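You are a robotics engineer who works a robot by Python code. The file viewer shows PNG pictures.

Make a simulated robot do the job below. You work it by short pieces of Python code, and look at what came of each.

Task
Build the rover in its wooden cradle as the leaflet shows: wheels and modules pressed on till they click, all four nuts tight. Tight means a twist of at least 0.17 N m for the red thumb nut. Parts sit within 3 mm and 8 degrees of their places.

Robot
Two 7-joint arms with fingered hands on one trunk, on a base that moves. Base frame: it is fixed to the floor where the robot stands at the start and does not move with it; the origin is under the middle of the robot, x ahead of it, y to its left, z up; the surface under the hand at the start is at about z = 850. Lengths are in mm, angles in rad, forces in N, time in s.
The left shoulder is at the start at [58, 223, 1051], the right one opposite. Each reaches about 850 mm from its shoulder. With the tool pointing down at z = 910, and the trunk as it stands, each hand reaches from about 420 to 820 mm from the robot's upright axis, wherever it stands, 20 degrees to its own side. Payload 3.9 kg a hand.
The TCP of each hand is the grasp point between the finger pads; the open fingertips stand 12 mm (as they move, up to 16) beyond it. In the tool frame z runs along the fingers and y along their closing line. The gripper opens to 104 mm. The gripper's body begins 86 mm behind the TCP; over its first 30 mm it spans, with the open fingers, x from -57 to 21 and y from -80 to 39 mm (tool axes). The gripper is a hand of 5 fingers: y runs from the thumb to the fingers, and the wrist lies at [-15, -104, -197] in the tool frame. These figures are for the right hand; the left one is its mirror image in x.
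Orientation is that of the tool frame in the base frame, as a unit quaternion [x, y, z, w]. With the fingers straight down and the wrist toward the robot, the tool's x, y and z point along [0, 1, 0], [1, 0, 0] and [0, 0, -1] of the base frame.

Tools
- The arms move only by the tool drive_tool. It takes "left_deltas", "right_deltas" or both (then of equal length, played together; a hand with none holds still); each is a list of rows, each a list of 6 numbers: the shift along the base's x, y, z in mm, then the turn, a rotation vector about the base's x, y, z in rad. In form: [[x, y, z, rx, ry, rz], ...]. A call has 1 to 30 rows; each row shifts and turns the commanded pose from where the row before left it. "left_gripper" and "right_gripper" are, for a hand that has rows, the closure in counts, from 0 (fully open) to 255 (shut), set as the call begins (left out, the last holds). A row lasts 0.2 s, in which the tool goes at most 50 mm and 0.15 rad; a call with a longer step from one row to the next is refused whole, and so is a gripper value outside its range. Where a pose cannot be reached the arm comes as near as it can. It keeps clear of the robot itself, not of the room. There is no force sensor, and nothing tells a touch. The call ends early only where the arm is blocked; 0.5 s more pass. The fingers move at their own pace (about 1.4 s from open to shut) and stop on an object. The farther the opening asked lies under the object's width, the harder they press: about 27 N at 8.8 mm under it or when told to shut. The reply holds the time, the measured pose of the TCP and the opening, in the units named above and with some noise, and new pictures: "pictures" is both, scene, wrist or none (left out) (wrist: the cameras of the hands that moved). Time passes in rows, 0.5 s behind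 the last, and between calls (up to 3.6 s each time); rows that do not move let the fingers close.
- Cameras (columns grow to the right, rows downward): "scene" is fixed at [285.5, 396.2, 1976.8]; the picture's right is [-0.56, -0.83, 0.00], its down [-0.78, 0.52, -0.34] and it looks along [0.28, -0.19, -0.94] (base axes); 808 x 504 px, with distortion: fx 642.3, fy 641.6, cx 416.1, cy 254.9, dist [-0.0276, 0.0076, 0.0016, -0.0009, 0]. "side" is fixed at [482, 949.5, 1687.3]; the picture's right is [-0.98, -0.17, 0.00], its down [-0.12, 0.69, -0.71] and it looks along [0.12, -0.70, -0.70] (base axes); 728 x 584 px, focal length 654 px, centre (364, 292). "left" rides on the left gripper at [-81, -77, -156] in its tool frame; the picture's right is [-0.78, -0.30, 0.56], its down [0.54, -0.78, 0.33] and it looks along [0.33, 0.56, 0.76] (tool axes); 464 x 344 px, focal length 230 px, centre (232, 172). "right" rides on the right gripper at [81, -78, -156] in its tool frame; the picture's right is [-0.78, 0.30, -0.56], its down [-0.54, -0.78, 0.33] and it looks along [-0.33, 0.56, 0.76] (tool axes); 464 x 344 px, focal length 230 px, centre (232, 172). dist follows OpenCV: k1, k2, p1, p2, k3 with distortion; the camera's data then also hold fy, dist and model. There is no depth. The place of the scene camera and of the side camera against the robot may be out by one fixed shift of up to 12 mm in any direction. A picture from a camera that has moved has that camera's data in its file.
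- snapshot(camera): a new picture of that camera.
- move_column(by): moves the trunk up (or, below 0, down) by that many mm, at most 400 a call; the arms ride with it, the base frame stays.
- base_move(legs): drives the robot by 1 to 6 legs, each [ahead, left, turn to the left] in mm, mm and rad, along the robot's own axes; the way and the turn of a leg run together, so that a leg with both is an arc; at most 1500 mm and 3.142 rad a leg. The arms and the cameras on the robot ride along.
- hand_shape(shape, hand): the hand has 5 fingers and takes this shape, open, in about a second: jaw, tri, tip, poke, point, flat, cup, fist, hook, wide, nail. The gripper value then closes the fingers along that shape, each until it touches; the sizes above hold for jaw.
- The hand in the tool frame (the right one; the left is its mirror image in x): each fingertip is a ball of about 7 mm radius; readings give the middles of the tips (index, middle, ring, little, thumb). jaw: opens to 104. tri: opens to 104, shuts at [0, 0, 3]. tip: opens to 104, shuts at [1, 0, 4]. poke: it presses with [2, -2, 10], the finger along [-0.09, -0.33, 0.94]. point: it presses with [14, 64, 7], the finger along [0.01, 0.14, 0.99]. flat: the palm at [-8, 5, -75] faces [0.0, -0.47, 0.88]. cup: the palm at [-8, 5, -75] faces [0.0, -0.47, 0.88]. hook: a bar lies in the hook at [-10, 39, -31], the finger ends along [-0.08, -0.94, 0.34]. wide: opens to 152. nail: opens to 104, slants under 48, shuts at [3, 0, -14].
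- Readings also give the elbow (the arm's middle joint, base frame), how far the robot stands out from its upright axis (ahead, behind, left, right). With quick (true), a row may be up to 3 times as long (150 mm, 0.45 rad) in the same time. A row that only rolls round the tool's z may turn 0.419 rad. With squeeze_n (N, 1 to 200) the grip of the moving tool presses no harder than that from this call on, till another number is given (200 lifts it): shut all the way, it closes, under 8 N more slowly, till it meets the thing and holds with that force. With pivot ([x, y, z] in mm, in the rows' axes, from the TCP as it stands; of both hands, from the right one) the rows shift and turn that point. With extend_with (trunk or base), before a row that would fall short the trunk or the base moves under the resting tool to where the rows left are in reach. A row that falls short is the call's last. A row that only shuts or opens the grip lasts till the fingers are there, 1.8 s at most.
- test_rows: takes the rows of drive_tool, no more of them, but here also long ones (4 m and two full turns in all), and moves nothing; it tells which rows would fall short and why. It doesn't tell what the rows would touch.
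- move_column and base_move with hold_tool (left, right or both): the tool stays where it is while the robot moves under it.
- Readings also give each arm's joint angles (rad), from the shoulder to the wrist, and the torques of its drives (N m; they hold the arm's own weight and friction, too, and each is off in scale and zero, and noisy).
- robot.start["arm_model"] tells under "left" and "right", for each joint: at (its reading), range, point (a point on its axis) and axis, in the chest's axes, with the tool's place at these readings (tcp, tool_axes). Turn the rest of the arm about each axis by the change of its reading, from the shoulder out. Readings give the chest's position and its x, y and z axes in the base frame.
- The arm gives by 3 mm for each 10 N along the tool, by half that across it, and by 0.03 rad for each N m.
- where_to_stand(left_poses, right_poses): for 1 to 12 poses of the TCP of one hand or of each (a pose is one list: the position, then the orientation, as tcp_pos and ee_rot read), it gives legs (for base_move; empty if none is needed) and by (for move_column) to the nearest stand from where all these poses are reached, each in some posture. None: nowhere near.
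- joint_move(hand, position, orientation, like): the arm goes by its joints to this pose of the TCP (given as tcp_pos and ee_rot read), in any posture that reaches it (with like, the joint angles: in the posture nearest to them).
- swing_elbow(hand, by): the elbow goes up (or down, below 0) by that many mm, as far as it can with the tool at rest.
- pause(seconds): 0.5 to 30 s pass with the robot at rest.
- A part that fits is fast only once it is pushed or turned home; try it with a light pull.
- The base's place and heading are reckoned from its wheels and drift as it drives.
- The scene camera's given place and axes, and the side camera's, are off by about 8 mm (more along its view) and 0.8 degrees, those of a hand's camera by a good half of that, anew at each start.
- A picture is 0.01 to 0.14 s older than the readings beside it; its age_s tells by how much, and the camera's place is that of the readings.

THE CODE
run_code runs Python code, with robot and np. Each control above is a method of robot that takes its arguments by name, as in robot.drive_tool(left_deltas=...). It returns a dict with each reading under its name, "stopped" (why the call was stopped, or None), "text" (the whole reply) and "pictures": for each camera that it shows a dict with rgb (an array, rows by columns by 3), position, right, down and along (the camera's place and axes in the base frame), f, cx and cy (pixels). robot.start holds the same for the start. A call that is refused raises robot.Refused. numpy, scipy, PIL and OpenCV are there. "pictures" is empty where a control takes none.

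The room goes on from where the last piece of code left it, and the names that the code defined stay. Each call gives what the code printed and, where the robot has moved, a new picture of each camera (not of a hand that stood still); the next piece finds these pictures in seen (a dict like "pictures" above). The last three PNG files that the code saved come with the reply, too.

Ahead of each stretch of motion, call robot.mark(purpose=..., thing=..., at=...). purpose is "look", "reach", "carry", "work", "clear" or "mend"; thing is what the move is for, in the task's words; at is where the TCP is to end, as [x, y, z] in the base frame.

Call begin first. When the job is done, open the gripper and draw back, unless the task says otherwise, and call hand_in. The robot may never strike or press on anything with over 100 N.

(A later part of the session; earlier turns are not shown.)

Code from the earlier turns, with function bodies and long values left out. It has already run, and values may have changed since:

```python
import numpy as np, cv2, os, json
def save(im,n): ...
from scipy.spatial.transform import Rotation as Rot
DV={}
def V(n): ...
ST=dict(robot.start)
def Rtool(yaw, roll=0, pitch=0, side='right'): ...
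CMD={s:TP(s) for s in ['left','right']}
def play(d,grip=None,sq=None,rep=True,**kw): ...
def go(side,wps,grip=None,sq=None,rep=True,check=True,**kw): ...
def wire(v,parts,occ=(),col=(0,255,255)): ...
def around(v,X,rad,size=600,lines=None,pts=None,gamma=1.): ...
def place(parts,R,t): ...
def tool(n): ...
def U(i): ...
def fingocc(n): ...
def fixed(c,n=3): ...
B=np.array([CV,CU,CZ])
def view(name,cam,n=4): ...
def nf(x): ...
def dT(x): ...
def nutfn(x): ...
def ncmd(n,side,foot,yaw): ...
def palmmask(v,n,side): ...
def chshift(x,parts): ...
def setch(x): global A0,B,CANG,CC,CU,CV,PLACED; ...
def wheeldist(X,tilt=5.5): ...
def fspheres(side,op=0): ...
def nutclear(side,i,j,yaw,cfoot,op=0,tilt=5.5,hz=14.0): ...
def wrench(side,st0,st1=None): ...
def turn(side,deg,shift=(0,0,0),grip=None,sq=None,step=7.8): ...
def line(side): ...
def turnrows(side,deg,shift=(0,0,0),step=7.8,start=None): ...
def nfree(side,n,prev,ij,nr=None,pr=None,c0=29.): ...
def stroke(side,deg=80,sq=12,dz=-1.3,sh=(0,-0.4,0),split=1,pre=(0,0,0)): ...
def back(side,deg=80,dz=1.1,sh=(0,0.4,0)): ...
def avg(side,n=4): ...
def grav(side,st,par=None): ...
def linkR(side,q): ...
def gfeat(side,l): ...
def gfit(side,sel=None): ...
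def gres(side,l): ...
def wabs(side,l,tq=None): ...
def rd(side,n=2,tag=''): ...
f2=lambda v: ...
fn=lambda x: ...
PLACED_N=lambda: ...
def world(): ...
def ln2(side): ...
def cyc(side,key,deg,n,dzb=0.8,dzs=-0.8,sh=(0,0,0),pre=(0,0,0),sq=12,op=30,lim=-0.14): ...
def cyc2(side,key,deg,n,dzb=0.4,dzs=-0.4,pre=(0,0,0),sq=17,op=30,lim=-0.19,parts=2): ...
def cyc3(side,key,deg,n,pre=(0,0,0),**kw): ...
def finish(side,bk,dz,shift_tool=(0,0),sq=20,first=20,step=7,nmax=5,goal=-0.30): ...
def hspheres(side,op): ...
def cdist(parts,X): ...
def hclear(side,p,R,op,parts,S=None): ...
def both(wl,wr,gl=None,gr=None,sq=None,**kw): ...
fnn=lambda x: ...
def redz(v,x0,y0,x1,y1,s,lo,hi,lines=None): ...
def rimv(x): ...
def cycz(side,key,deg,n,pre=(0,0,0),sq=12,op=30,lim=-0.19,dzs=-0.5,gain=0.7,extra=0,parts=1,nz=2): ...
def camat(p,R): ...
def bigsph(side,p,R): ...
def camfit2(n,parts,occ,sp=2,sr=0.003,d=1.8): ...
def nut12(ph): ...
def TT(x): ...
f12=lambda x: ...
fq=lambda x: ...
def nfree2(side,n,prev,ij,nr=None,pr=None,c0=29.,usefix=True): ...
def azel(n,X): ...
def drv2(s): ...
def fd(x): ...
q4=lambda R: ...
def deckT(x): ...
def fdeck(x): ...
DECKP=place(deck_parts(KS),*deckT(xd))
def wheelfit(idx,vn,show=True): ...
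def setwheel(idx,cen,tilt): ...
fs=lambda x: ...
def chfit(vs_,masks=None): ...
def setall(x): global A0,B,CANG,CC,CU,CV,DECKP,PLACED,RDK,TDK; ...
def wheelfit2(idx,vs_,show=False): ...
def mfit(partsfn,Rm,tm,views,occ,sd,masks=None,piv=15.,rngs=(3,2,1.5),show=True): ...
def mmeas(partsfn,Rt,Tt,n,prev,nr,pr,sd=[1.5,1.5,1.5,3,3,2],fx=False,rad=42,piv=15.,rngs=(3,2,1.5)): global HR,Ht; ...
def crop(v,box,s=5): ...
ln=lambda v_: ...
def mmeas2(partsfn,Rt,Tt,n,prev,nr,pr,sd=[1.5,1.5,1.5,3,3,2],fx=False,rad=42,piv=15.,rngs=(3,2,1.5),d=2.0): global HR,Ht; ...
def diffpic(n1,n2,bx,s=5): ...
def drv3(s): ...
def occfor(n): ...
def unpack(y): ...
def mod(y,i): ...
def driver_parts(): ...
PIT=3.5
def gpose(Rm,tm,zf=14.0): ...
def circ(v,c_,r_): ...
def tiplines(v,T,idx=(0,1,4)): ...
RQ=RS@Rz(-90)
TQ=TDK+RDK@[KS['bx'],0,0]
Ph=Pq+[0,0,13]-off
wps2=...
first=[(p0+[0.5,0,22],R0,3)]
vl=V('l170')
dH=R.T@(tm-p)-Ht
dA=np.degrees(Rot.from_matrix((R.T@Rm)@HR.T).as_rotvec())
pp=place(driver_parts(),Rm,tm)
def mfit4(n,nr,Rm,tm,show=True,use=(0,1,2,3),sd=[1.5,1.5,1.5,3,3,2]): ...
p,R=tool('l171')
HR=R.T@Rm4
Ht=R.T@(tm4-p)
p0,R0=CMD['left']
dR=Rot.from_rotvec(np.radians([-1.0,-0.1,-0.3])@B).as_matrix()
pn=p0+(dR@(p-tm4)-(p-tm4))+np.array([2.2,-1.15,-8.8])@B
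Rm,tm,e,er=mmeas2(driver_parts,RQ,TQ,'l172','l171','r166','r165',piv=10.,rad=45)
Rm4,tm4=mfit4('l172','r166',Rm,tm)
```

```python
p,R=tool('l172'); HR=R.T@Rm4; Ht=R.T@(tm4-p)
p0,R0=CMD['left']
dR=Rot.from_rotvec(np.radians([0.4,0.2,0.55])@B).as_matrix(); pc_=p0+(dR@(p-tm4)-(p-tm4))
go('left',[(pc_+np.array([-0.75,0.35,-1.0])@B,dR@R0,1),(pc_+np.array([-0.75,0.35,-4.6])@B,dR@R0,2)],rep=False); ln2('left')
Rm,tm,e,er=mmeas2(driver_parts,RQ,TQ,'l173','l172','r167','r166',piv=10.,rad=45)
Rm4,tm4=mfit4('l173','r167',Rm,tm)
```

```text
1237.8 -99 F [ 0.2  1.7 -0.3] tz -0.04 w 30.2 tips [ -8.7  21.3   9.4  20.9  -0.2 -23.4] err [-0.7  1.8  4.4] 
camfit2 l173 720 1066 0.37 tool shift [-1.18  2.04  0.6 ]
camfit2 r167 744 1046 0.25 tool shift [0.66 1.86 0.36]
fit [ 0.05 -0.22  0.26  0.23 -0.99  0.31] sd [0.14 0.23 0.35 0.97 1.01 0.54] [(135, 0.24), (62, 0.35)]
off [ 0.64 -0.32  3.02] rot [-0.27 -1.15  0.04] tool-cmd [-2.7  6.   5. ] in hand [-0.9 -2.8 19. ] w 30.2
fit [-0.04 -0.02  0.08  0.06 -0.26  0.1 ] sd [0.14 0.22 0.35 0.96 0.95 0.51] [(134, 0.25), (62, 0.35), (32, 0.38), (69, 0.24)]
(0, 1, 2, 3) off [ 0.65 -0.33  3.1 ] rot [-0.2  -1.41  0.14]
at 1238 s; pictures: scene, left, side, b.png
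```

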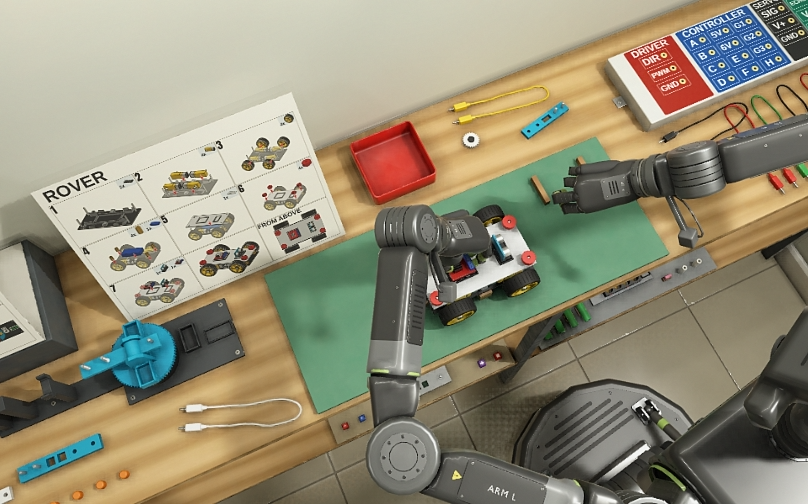

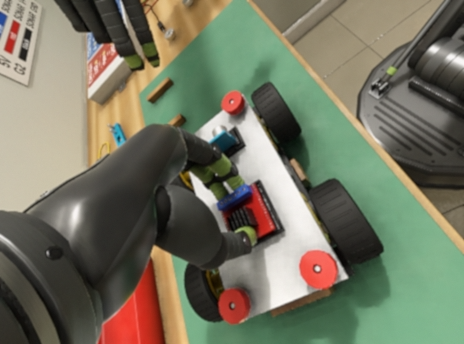

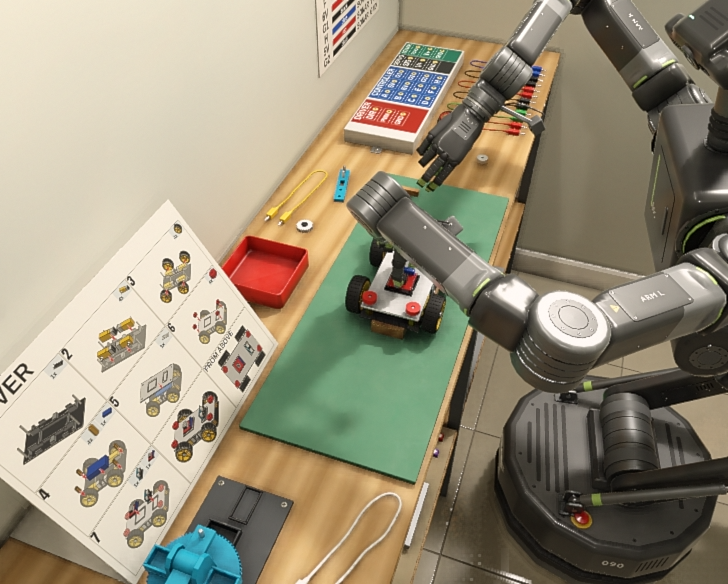

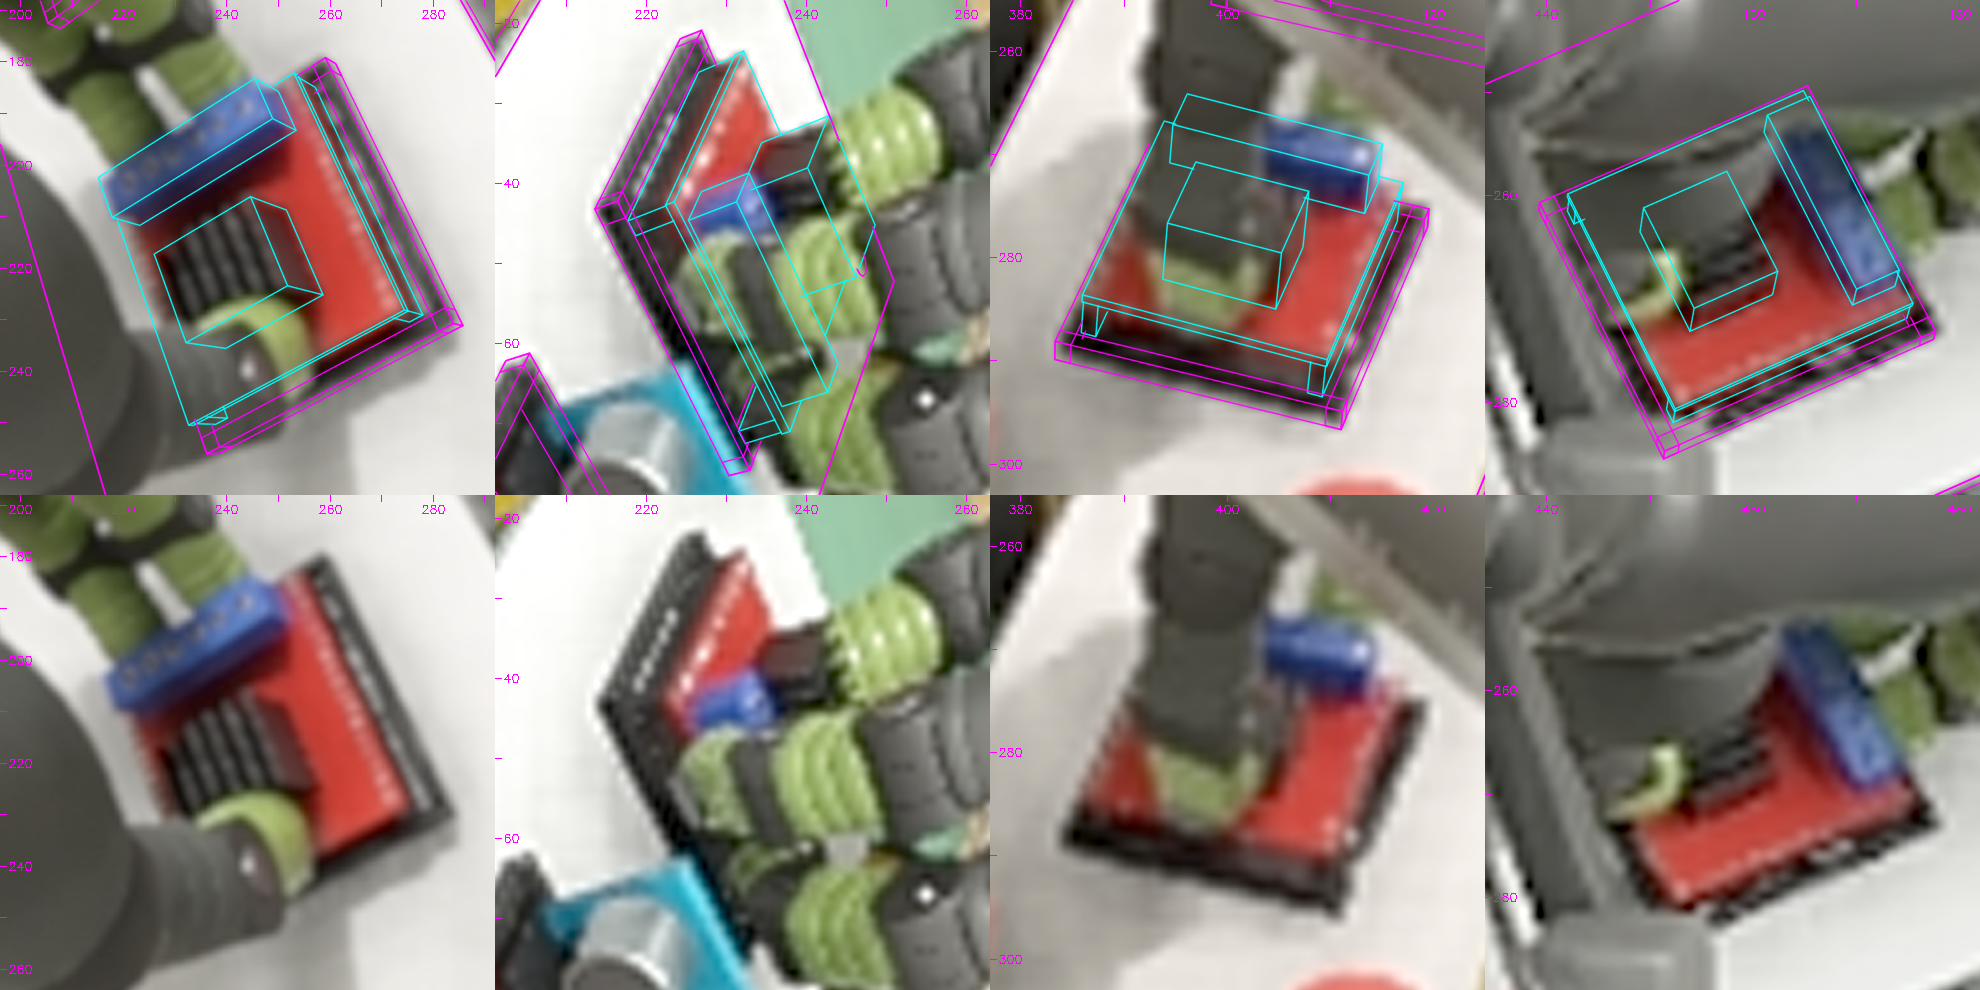

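```python
p,R=tool('l173'); HR=R.T@Rm4; Ht=R.T@(tm4-p)
p0,R0=CMD['left']
go('left',[(p0+np.array([-0.8,0.25,-0.2])@B,R0,1),(p0+np.array([-0.8,0.25,-3.6])@B,R0,2)],rep=False); ln2('left')
Rm,tm,e,er=mmeas2(driver_parts,RQ,TQ,'l174','l173','r168','r167',piv=10.,rad=45)
Rm4,tm4=mfit4('l174','r168',Rm,tm)
```

```text
1238.7 -99 F [-0.7 -0.5 -2.8] tz 0.06 w 30.1 tips [ -8.7  21.3   9.4  20.9  -0.2 -23.4] err [-1.3  2.   6. ] 
camfit2 l174 710 1092 0.37 tool shift [-1.    1.28  0.46]
camfit2 r168 760 1043 0.25 tool shift [0.69 1.65 0.2 ]
fit [ 0.02  0.2  -0.01 -0.14  0.42 -0.03] sd [0.15 0.24 0.36 0.93 1.21 0.55] [(114, 0.27), (50, 0.36)]
off [-0.37 -0.39  0.95] rot [-0.38 -1.15  0.11] tool-cmd [-2.9  5.5  6.4] in hand [-1.  -3.  18.9] w 30.1
fit [-0.07 -0.   -0.11 -0.04  0.63  0.02] sd [0.14 0.22 0.35 0.89 1.14 0.52] [(115, 0.28), (49, 0.36), (27, 0.28), (57, 0.13)]
(0, 1, 2, 3) off [-0.55 -0.4   0.84] rot [-0.41 -0.52  0.13]
at 1239 s; pictures: scene, side, b.png
```

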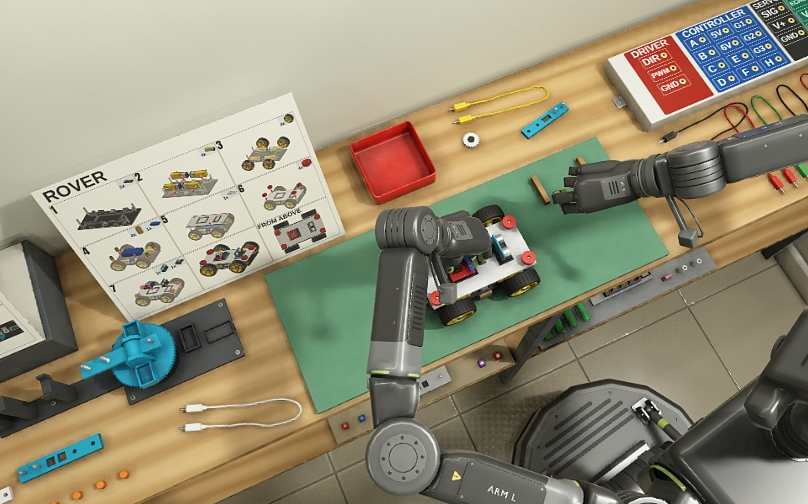

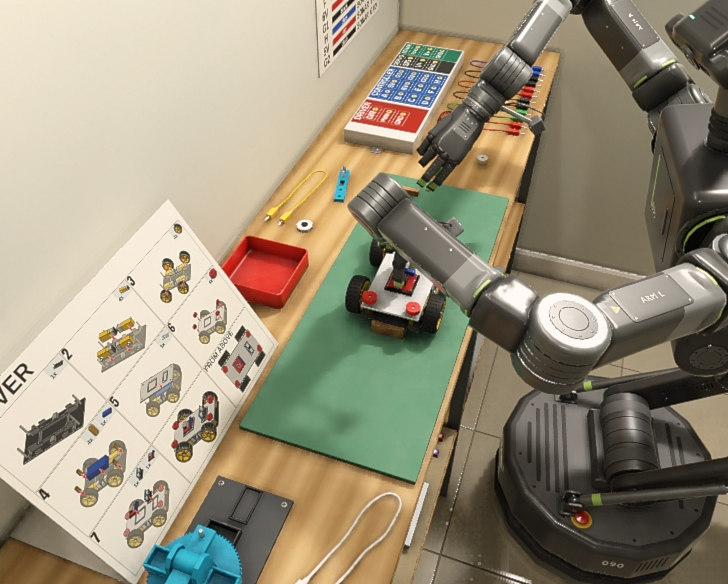

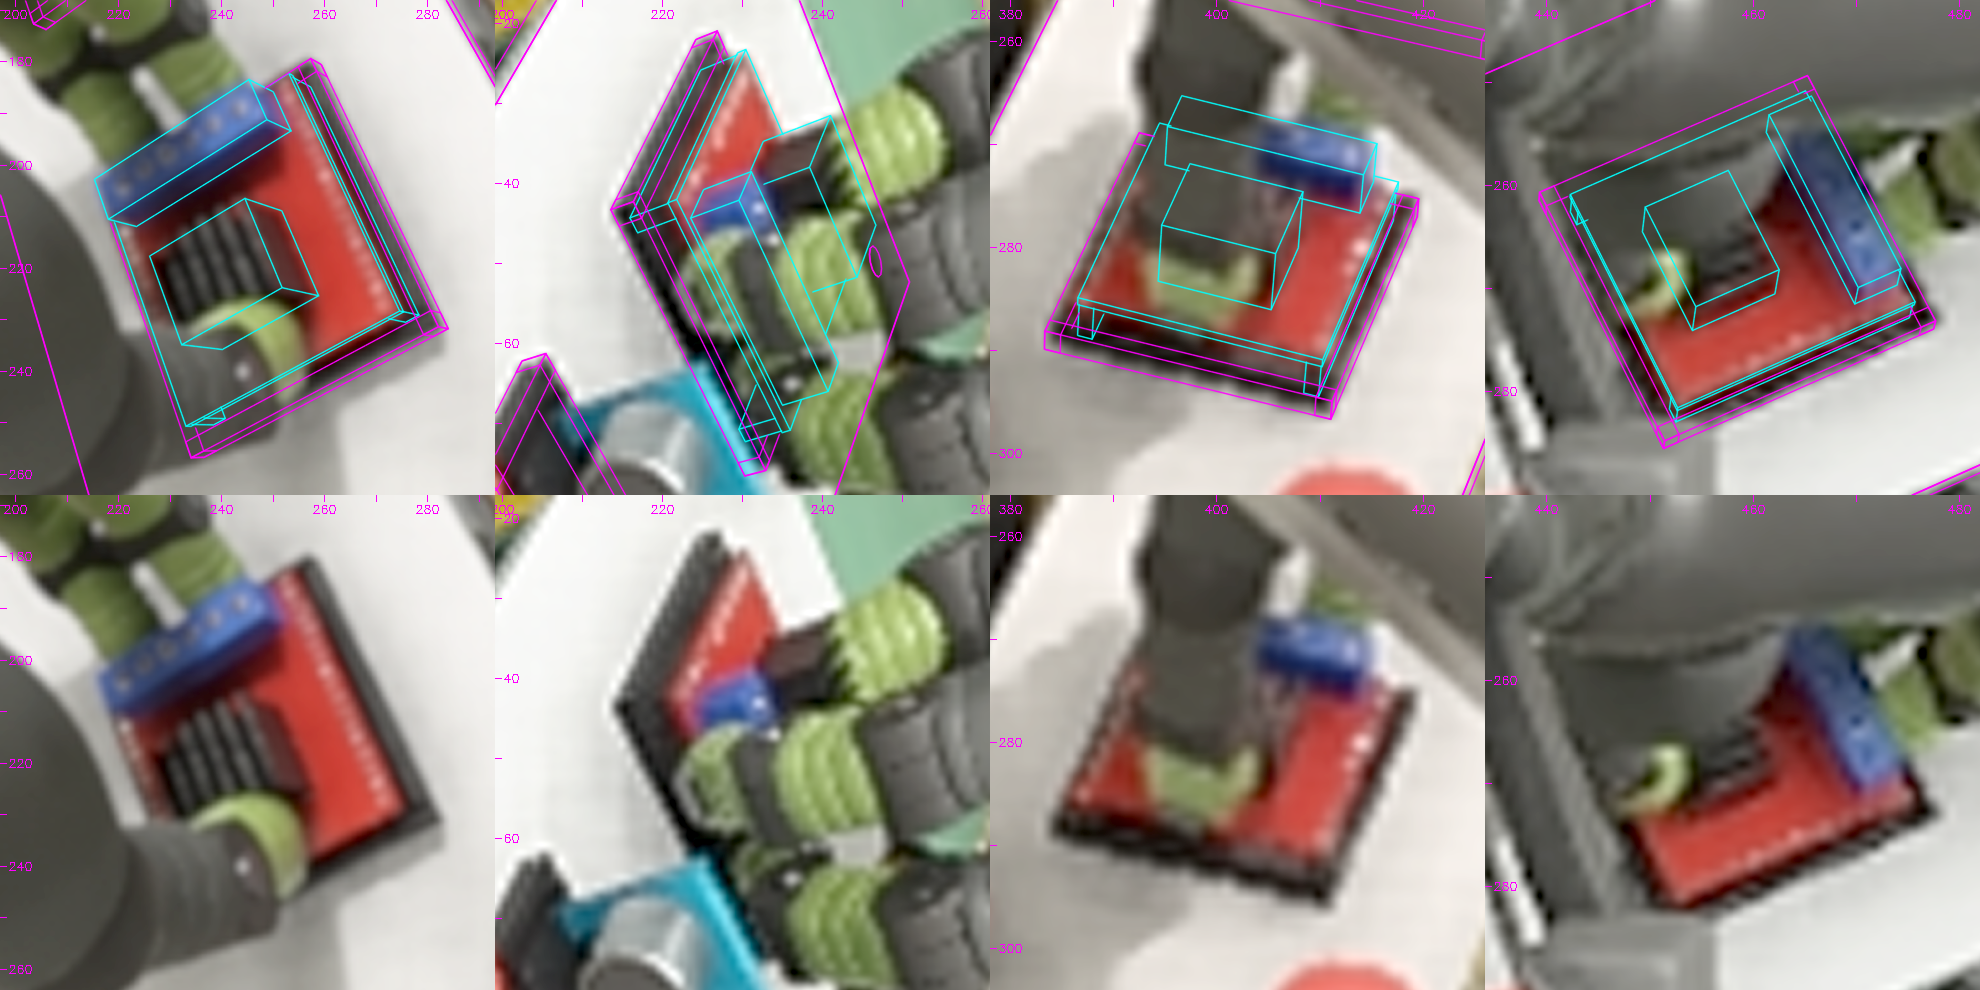

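```python
p,R=tool('l174'); HR=R.T@Rm4; Ht=R.T@(tm4-p)
p0,R0=CMD['left']
robot.mark(purpose='work',thing='driver module',at=(p0-[0,0,3]).tolist())
go('left',[(p0-[0,0,3.5],R0,3)],grip=255,sq=18,rep=False); w=ln2('left')
for k in range(4):
    if w[2]<-15 or not 22<ST['left_width']<33: break
    go('left',[(CMD['left'][0]-[0,0,2.2],R0,1)],rep=False); w=ln2('left')
print(ST['left_fingertips'],'depth',p0[2]-CMD['left'][0][2])
Rm,tm,e,er=mmeas2(driver_parts,RQ,TQ,'l175','l174','r169','r168',piv=10.,rad=45)
Rm4,tm4=mfit4('l175','r169',Rm,tm)
```

```text
1239.9 -99 F [ 0.5  0.4 -8.8] tz -0.00 w 28.3 tips [ -8.4  19.8   9.4  20.9  -0.2 -23.4] err [-0.5  3.   6.6] 
1240.4 -99 F [  2.3  -0.9 -12.7] tz -0.05 w 28.3 tips [ -8.4  19.8   9.4  20.9  -0.2 -23.4] err [-0.3  2.9  8.8] 
1240.8 -99 F [  1.6  -1.1 -16. ] tz -0.02 w 28.1 tips [ -9.2  20.1   9.4  18.5  -0.2 -22.4] err [-1.1  1.4 11.5] 
[[-9.2, 20.1, 4.0], [9.4, 18.5, 2.7], [25.3, -4.0, -66.0], [36.5, -5.5, -70.0], [-0.2, -22.4, 3.2]] depth 7.900000000000091
camfit2 l175 700 1104 0.37 tool shift [-0.72  1.25  1.63]
camfit2 r169 755 1007 0.25 tool shift [0.79 1.7  0.13]
fit [-0.16  0.17  0.31 -0.29  0.82 -0.29] sd [0.16 0.24 0.38 0.97 1.25 0.57] [(113, 0.27), (51, 0.4)]
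off [-0.36 -0.87 -0.1 ] rot [-0.77 -0.02 -0.15] tool-cmd [-2.5  4.9 13.1] in hand [-1.4 -3.1 18.7] w 28.1
fit [-0.02  0.08  0.05 -0.37 -0.1  -0.18] sd [0.15 0.22 0.36 0.93 1.17 0.53] [(113, 0.26), (50, 0.39), (30, 0.19), (55, 0.13)]
(0, 1, 2, 3) off [-0.37 -0.85 -0.04] rot [-1.14 -0.12 -0.33]
at 1241 s; pictures: scene, side, b.png
```

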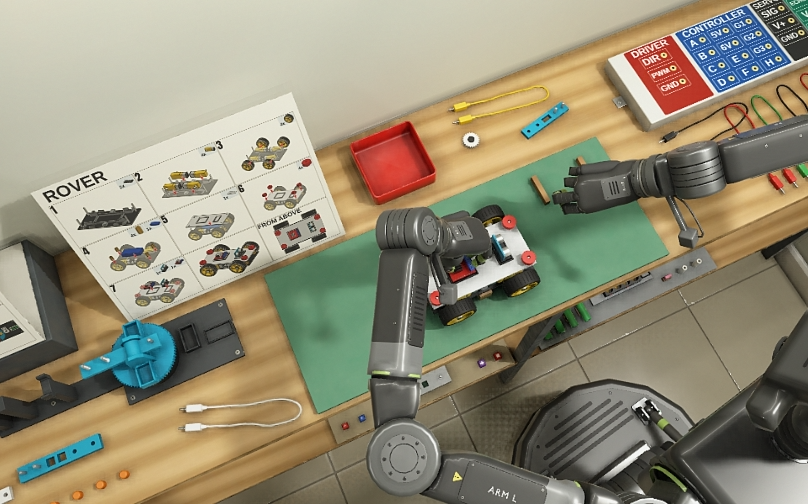

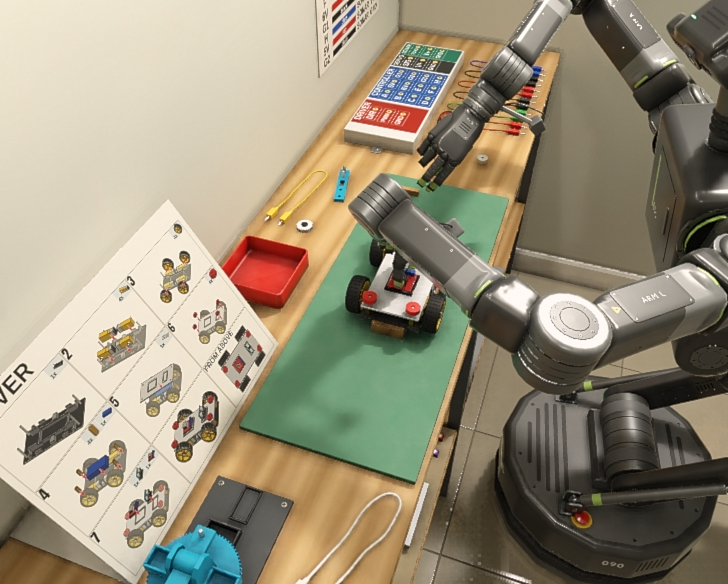

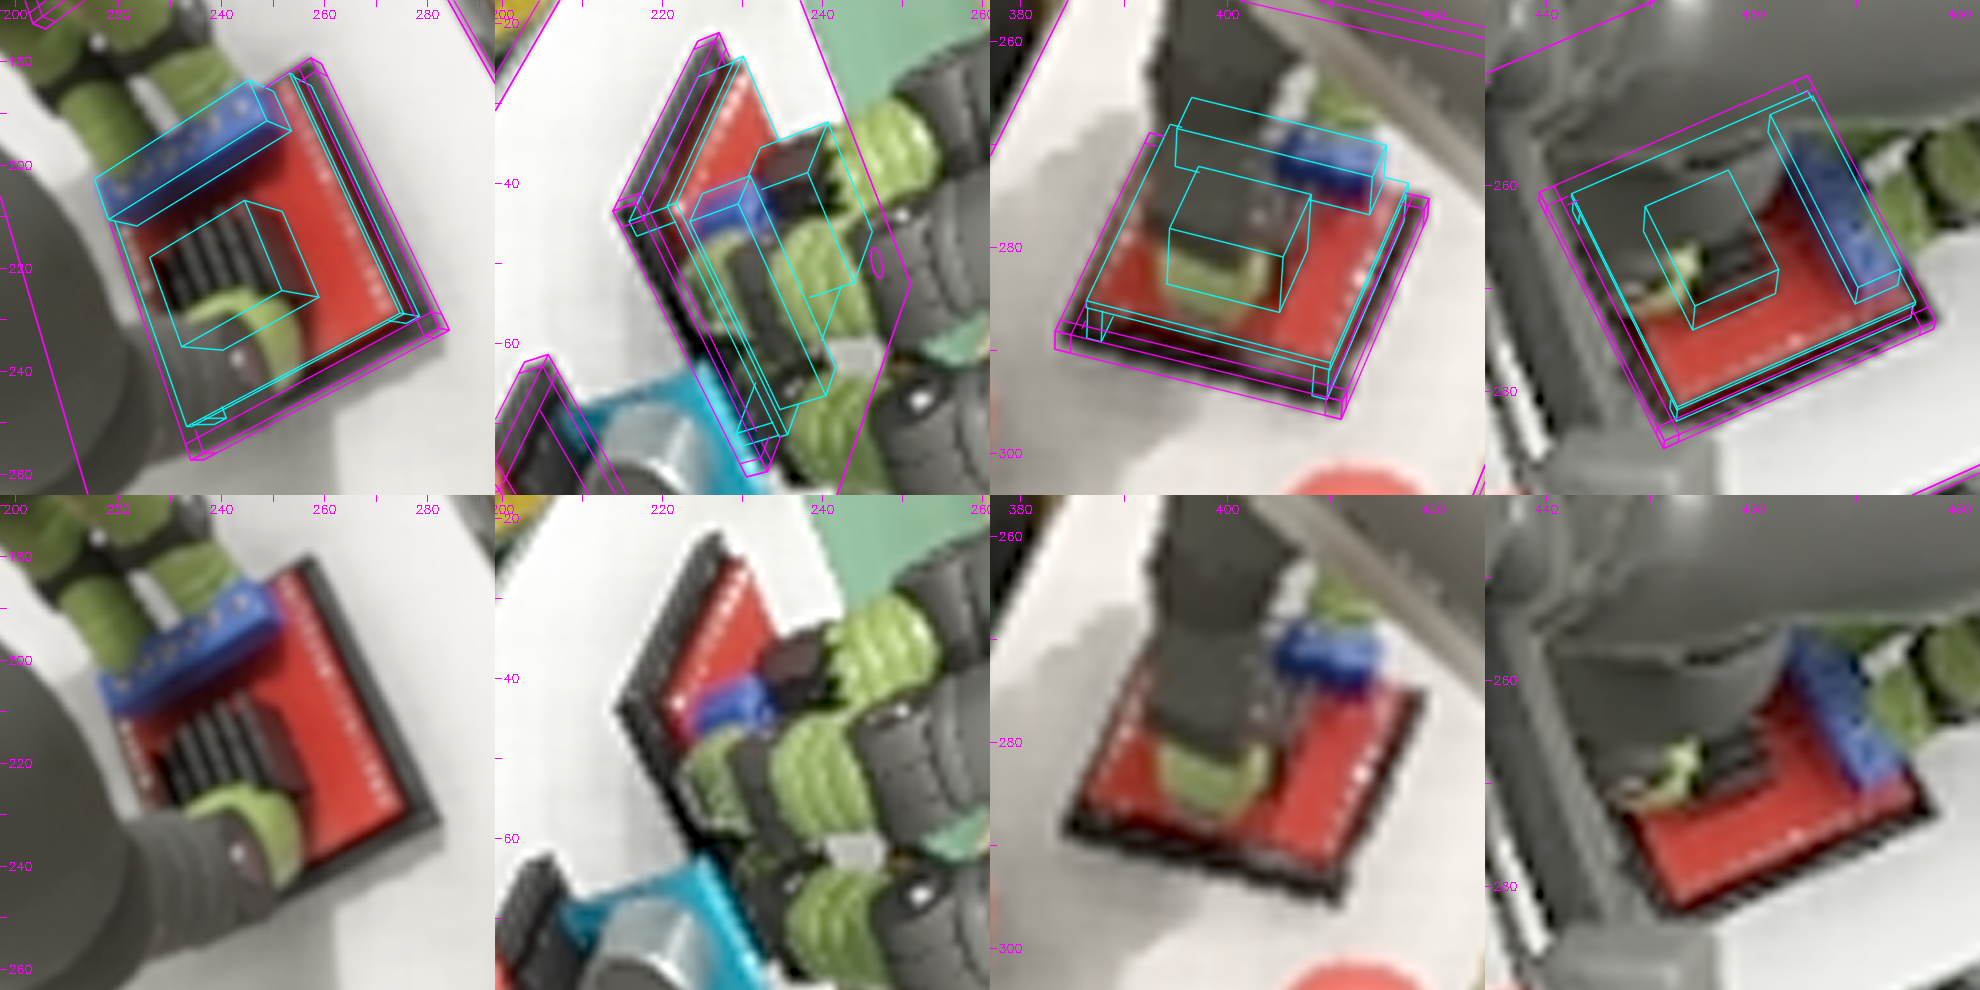

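```python
p,R=tool('l175'); HR=R.T@Rm4; Ht=R.T@(tm4-p)
go('left',[(p0+[0,0,2.0],R0,3)],rep=False); play({'left':np.zeros((1,6))},rep=False); w=ln2('left')
for k in range(3):
    if w[2]>4.0: break
    go('left',[(CMD['left'][0]+[0,0,1.5],R0,1)],rep=False); w=ln2('left')
print('cmd rel',CMD['left'][0][2]-p0[2]); w=rd('left',1,'pull')
Rm,tm,e,er=mmeas2(driver_parts,RQ,TQ,'l176','l175','r170','r169',piv=10.,rad=45)
save(diffpic('r168','r170',(120,0,300,200)),'c.png')
```

```text
1242.3 -99 F [-0.9  0.2  0.2] tz 0.04 w 27.2 tips [ -7.8  19.    9.4  18.5  -0.2 -22.4] err [-1.2  1.6  2.6] 
1242.7 -99 F [-2.3  1.4  4.3] tz 0.05 w 26.7 tips [ -7.8  19.    9.4  18.5  -0.2 -22.4] err [-1.1  1.7  1.3] 
cmd rel 3.5
pull -99 F [-1.6  1.5  4.5] tz 0.014 [np.float64(0.05), np.float64(-0.02)] w [26.7, 26.9] tips [ -7.8  19.    3.3   9.4  18.5   2.7  -0.2 -22.4   3.2] err [-1.2  1.7  1.4]
camfit2 l176 714 1099 0.38 tool shift [-0.56  0.98  1.06]
camfit2 r170 741 1050 0.25 tool shift [0.72 1.68 0.21]
fit [ 0.03 -0.1  -0.46 -0.39 -1.44  0.26] sd [0.15 0.25 0.38 0.94 1.25 0.55] [(110, 0.25), (52, 0.29)]
off [-0.08 -0.95  0.24] rot [-1.55 -1.23 -0.01] tool-cmd [-2.4  5.   2.5] in hand [-1.2 -3.  19.1] w 26.9
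at 1243 s; pictures: scene, side, b.png, c.png
```

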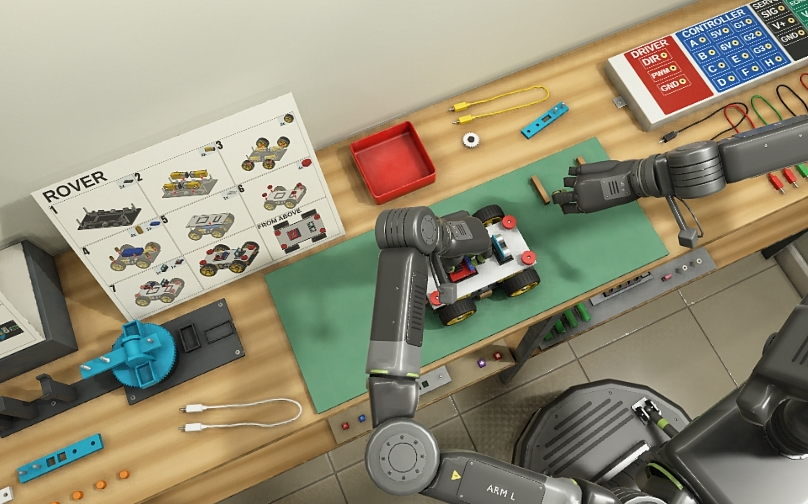

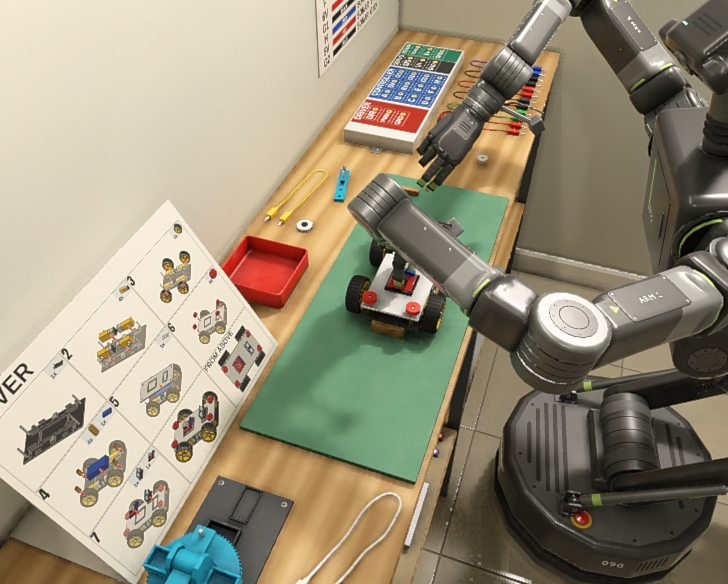

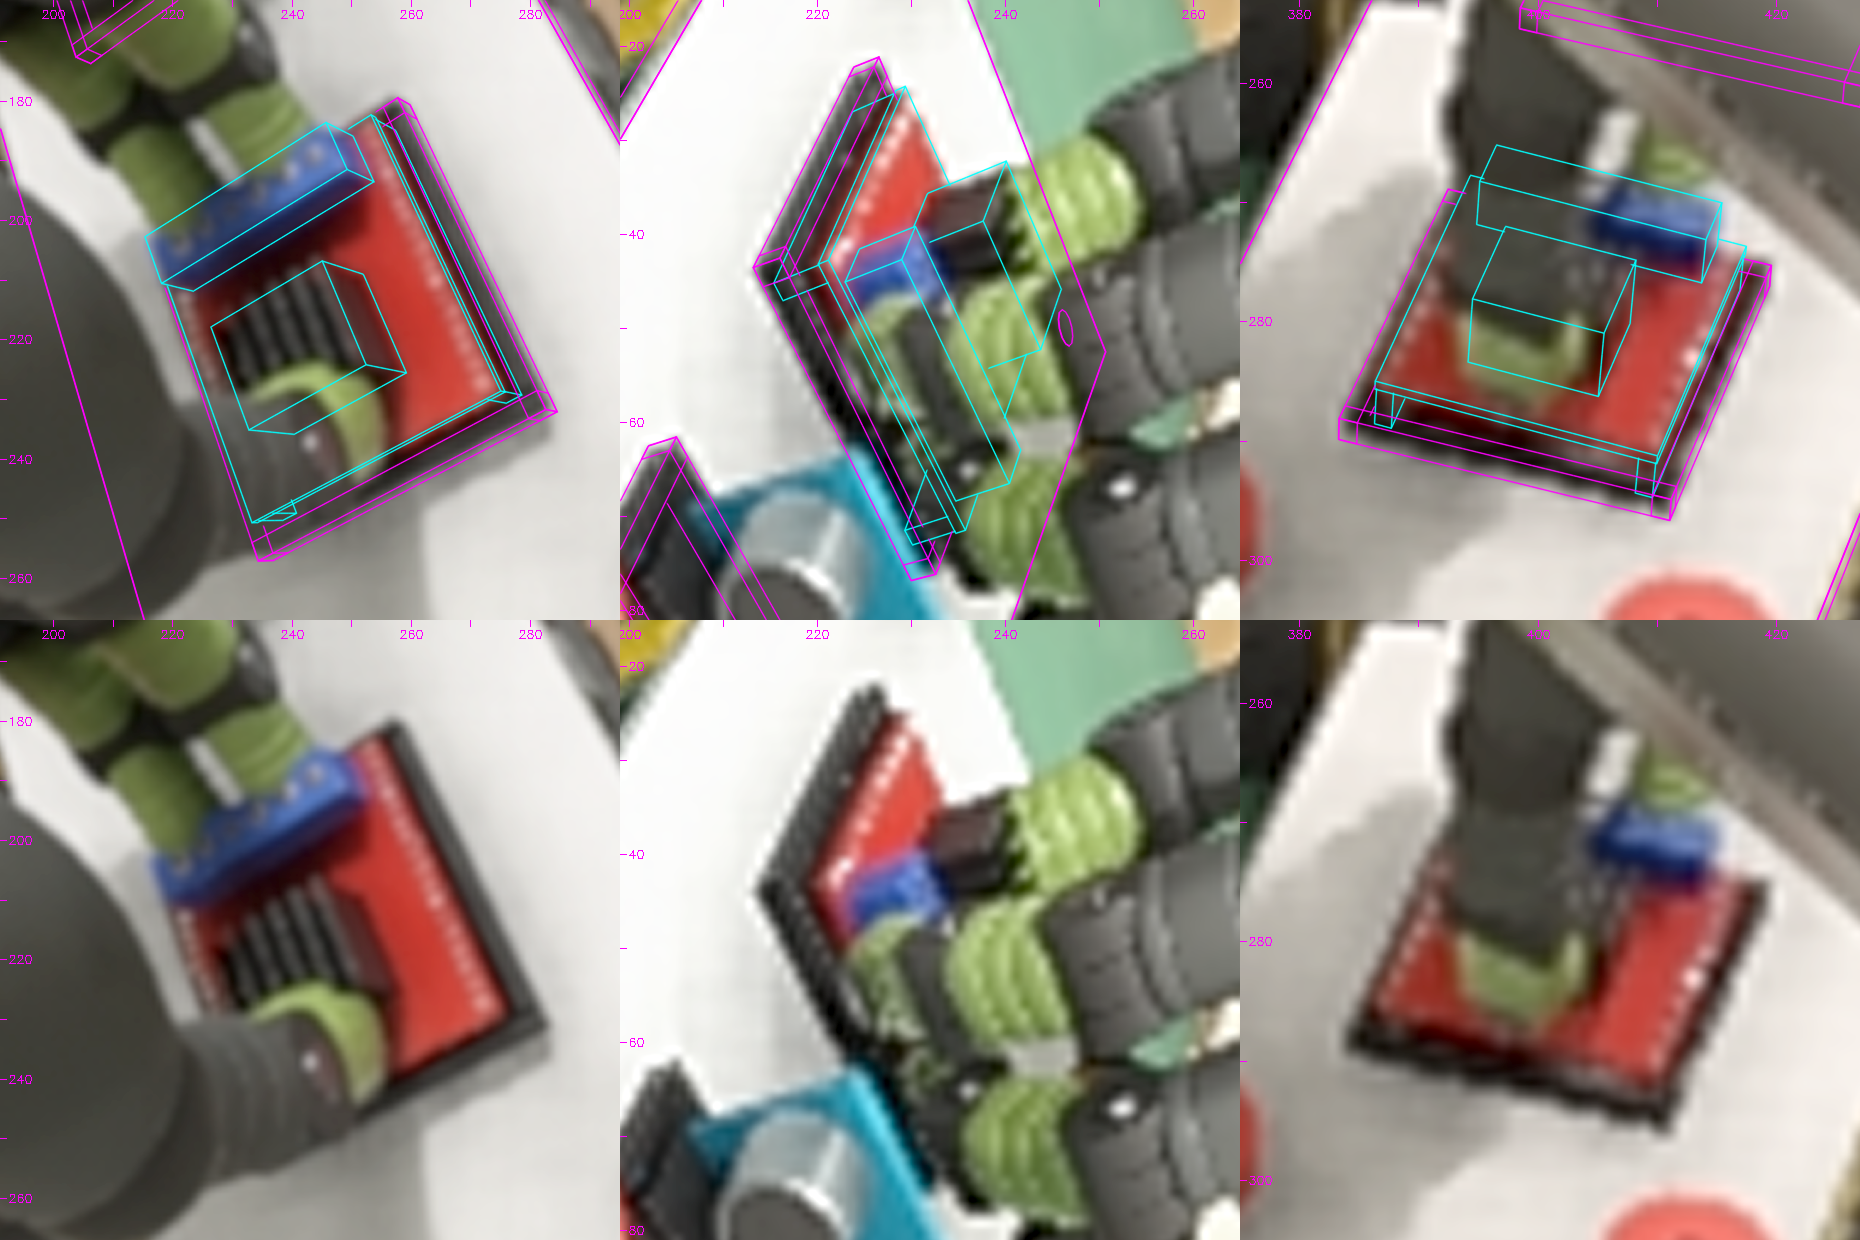

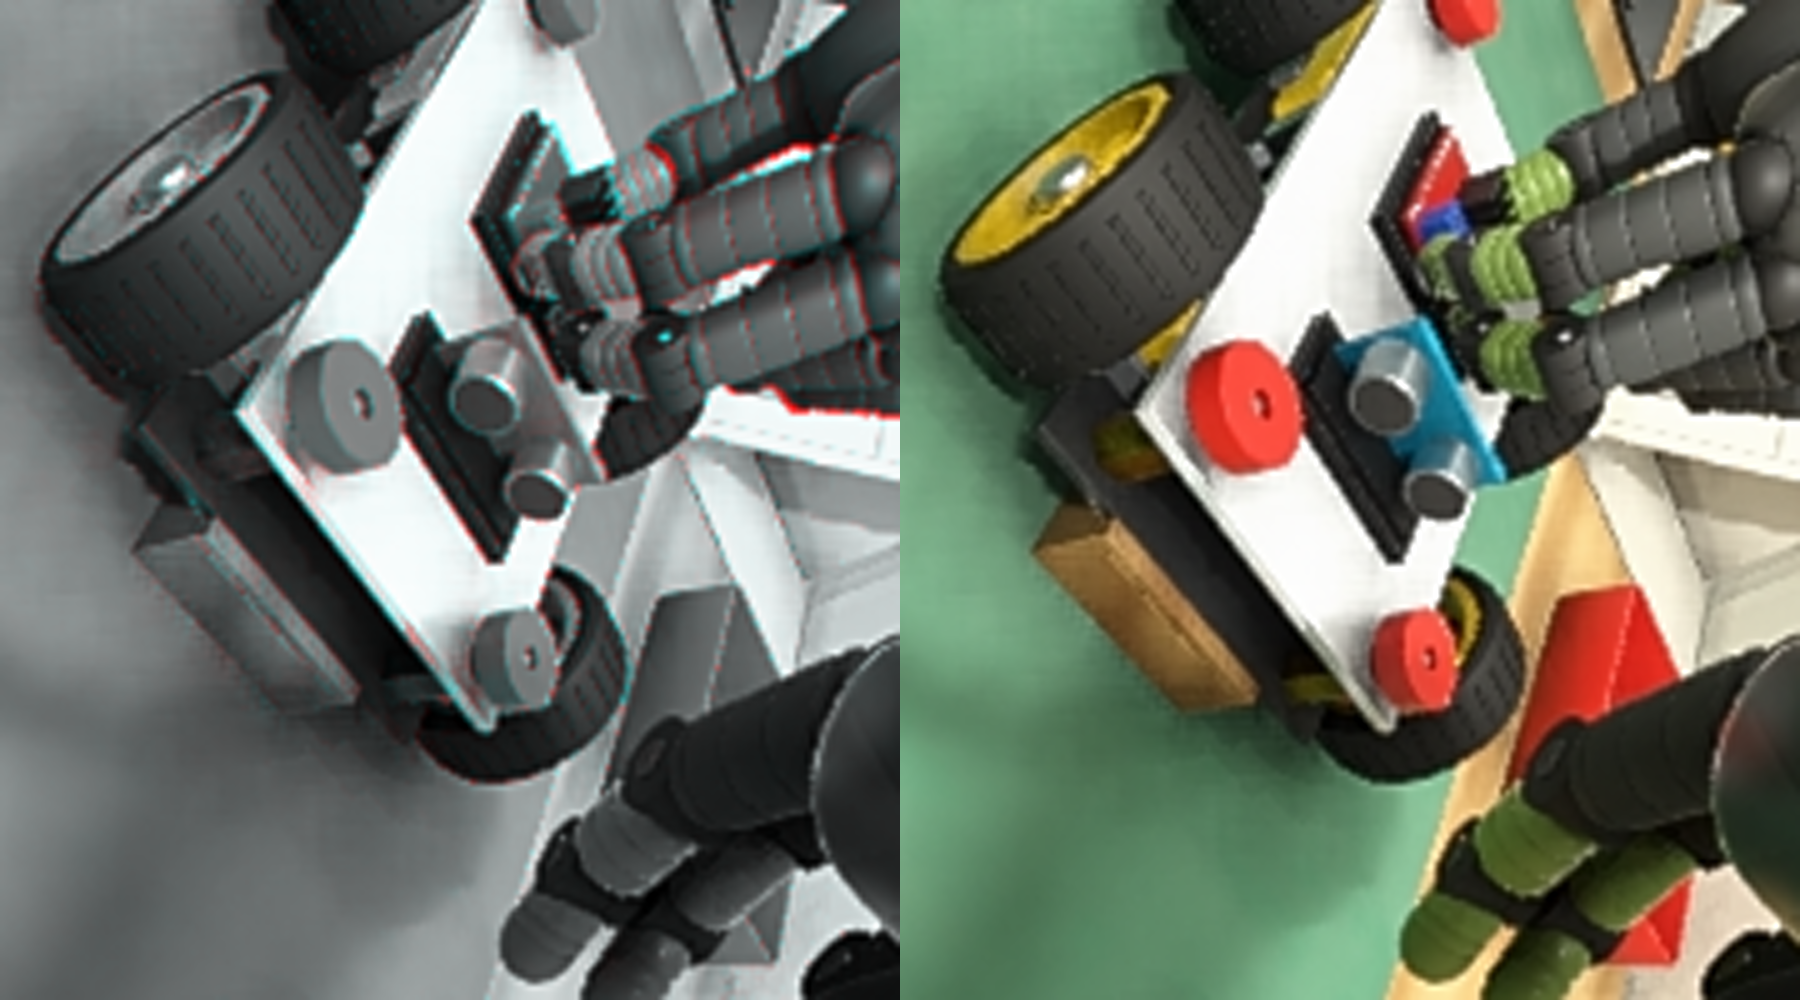

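```python
go('left',[(CMD['left'][0]+[0,0,1.8],R0,1)],rep=False); w=rd('left',1,'pull2')
Rm,tm,e,er=mmeas2(driver_parts,RQ,TQ,'l177','l176','r171','r170',piv=10.,rad=45)
save(diffpic('r170','r171',(120,0,300,200)),'c.png')
```

```text
pull2 -99 F [-0.4  1.5  6.5] tz -0.016 [np.float64(-0.04), np.float64(0.01)] w [26.6, 26.6] tips [ -7.8  19.    3.3   9.1  19.3   3.8  -0.2 -22.4   3.2] err [-0.3  1.2  0.4]
camfit2 l177 649 1055 0.38 tool shift [-1.36  2.01  1.02]
camfit2 r171 736 1031 0.25 tool shift [-0.09  1.28  0.75]
fit [ 0.02 -0.54 -0.29  0.16 -0.06 -0.18] sd [0.15 0.25 0.35 0.92 1.12 0.56] [(111, 0.25), (50, 0.27)]
off [-0.02 -1.11  0.69] rot [-1.33 -1.32 -0.22] tool-cmd [-2.4  5.4  1.4] in hand [-1.1 -2.4 19.4] w 26.6
at 1244 s; pictures: scene, side, b.png, c.png
```

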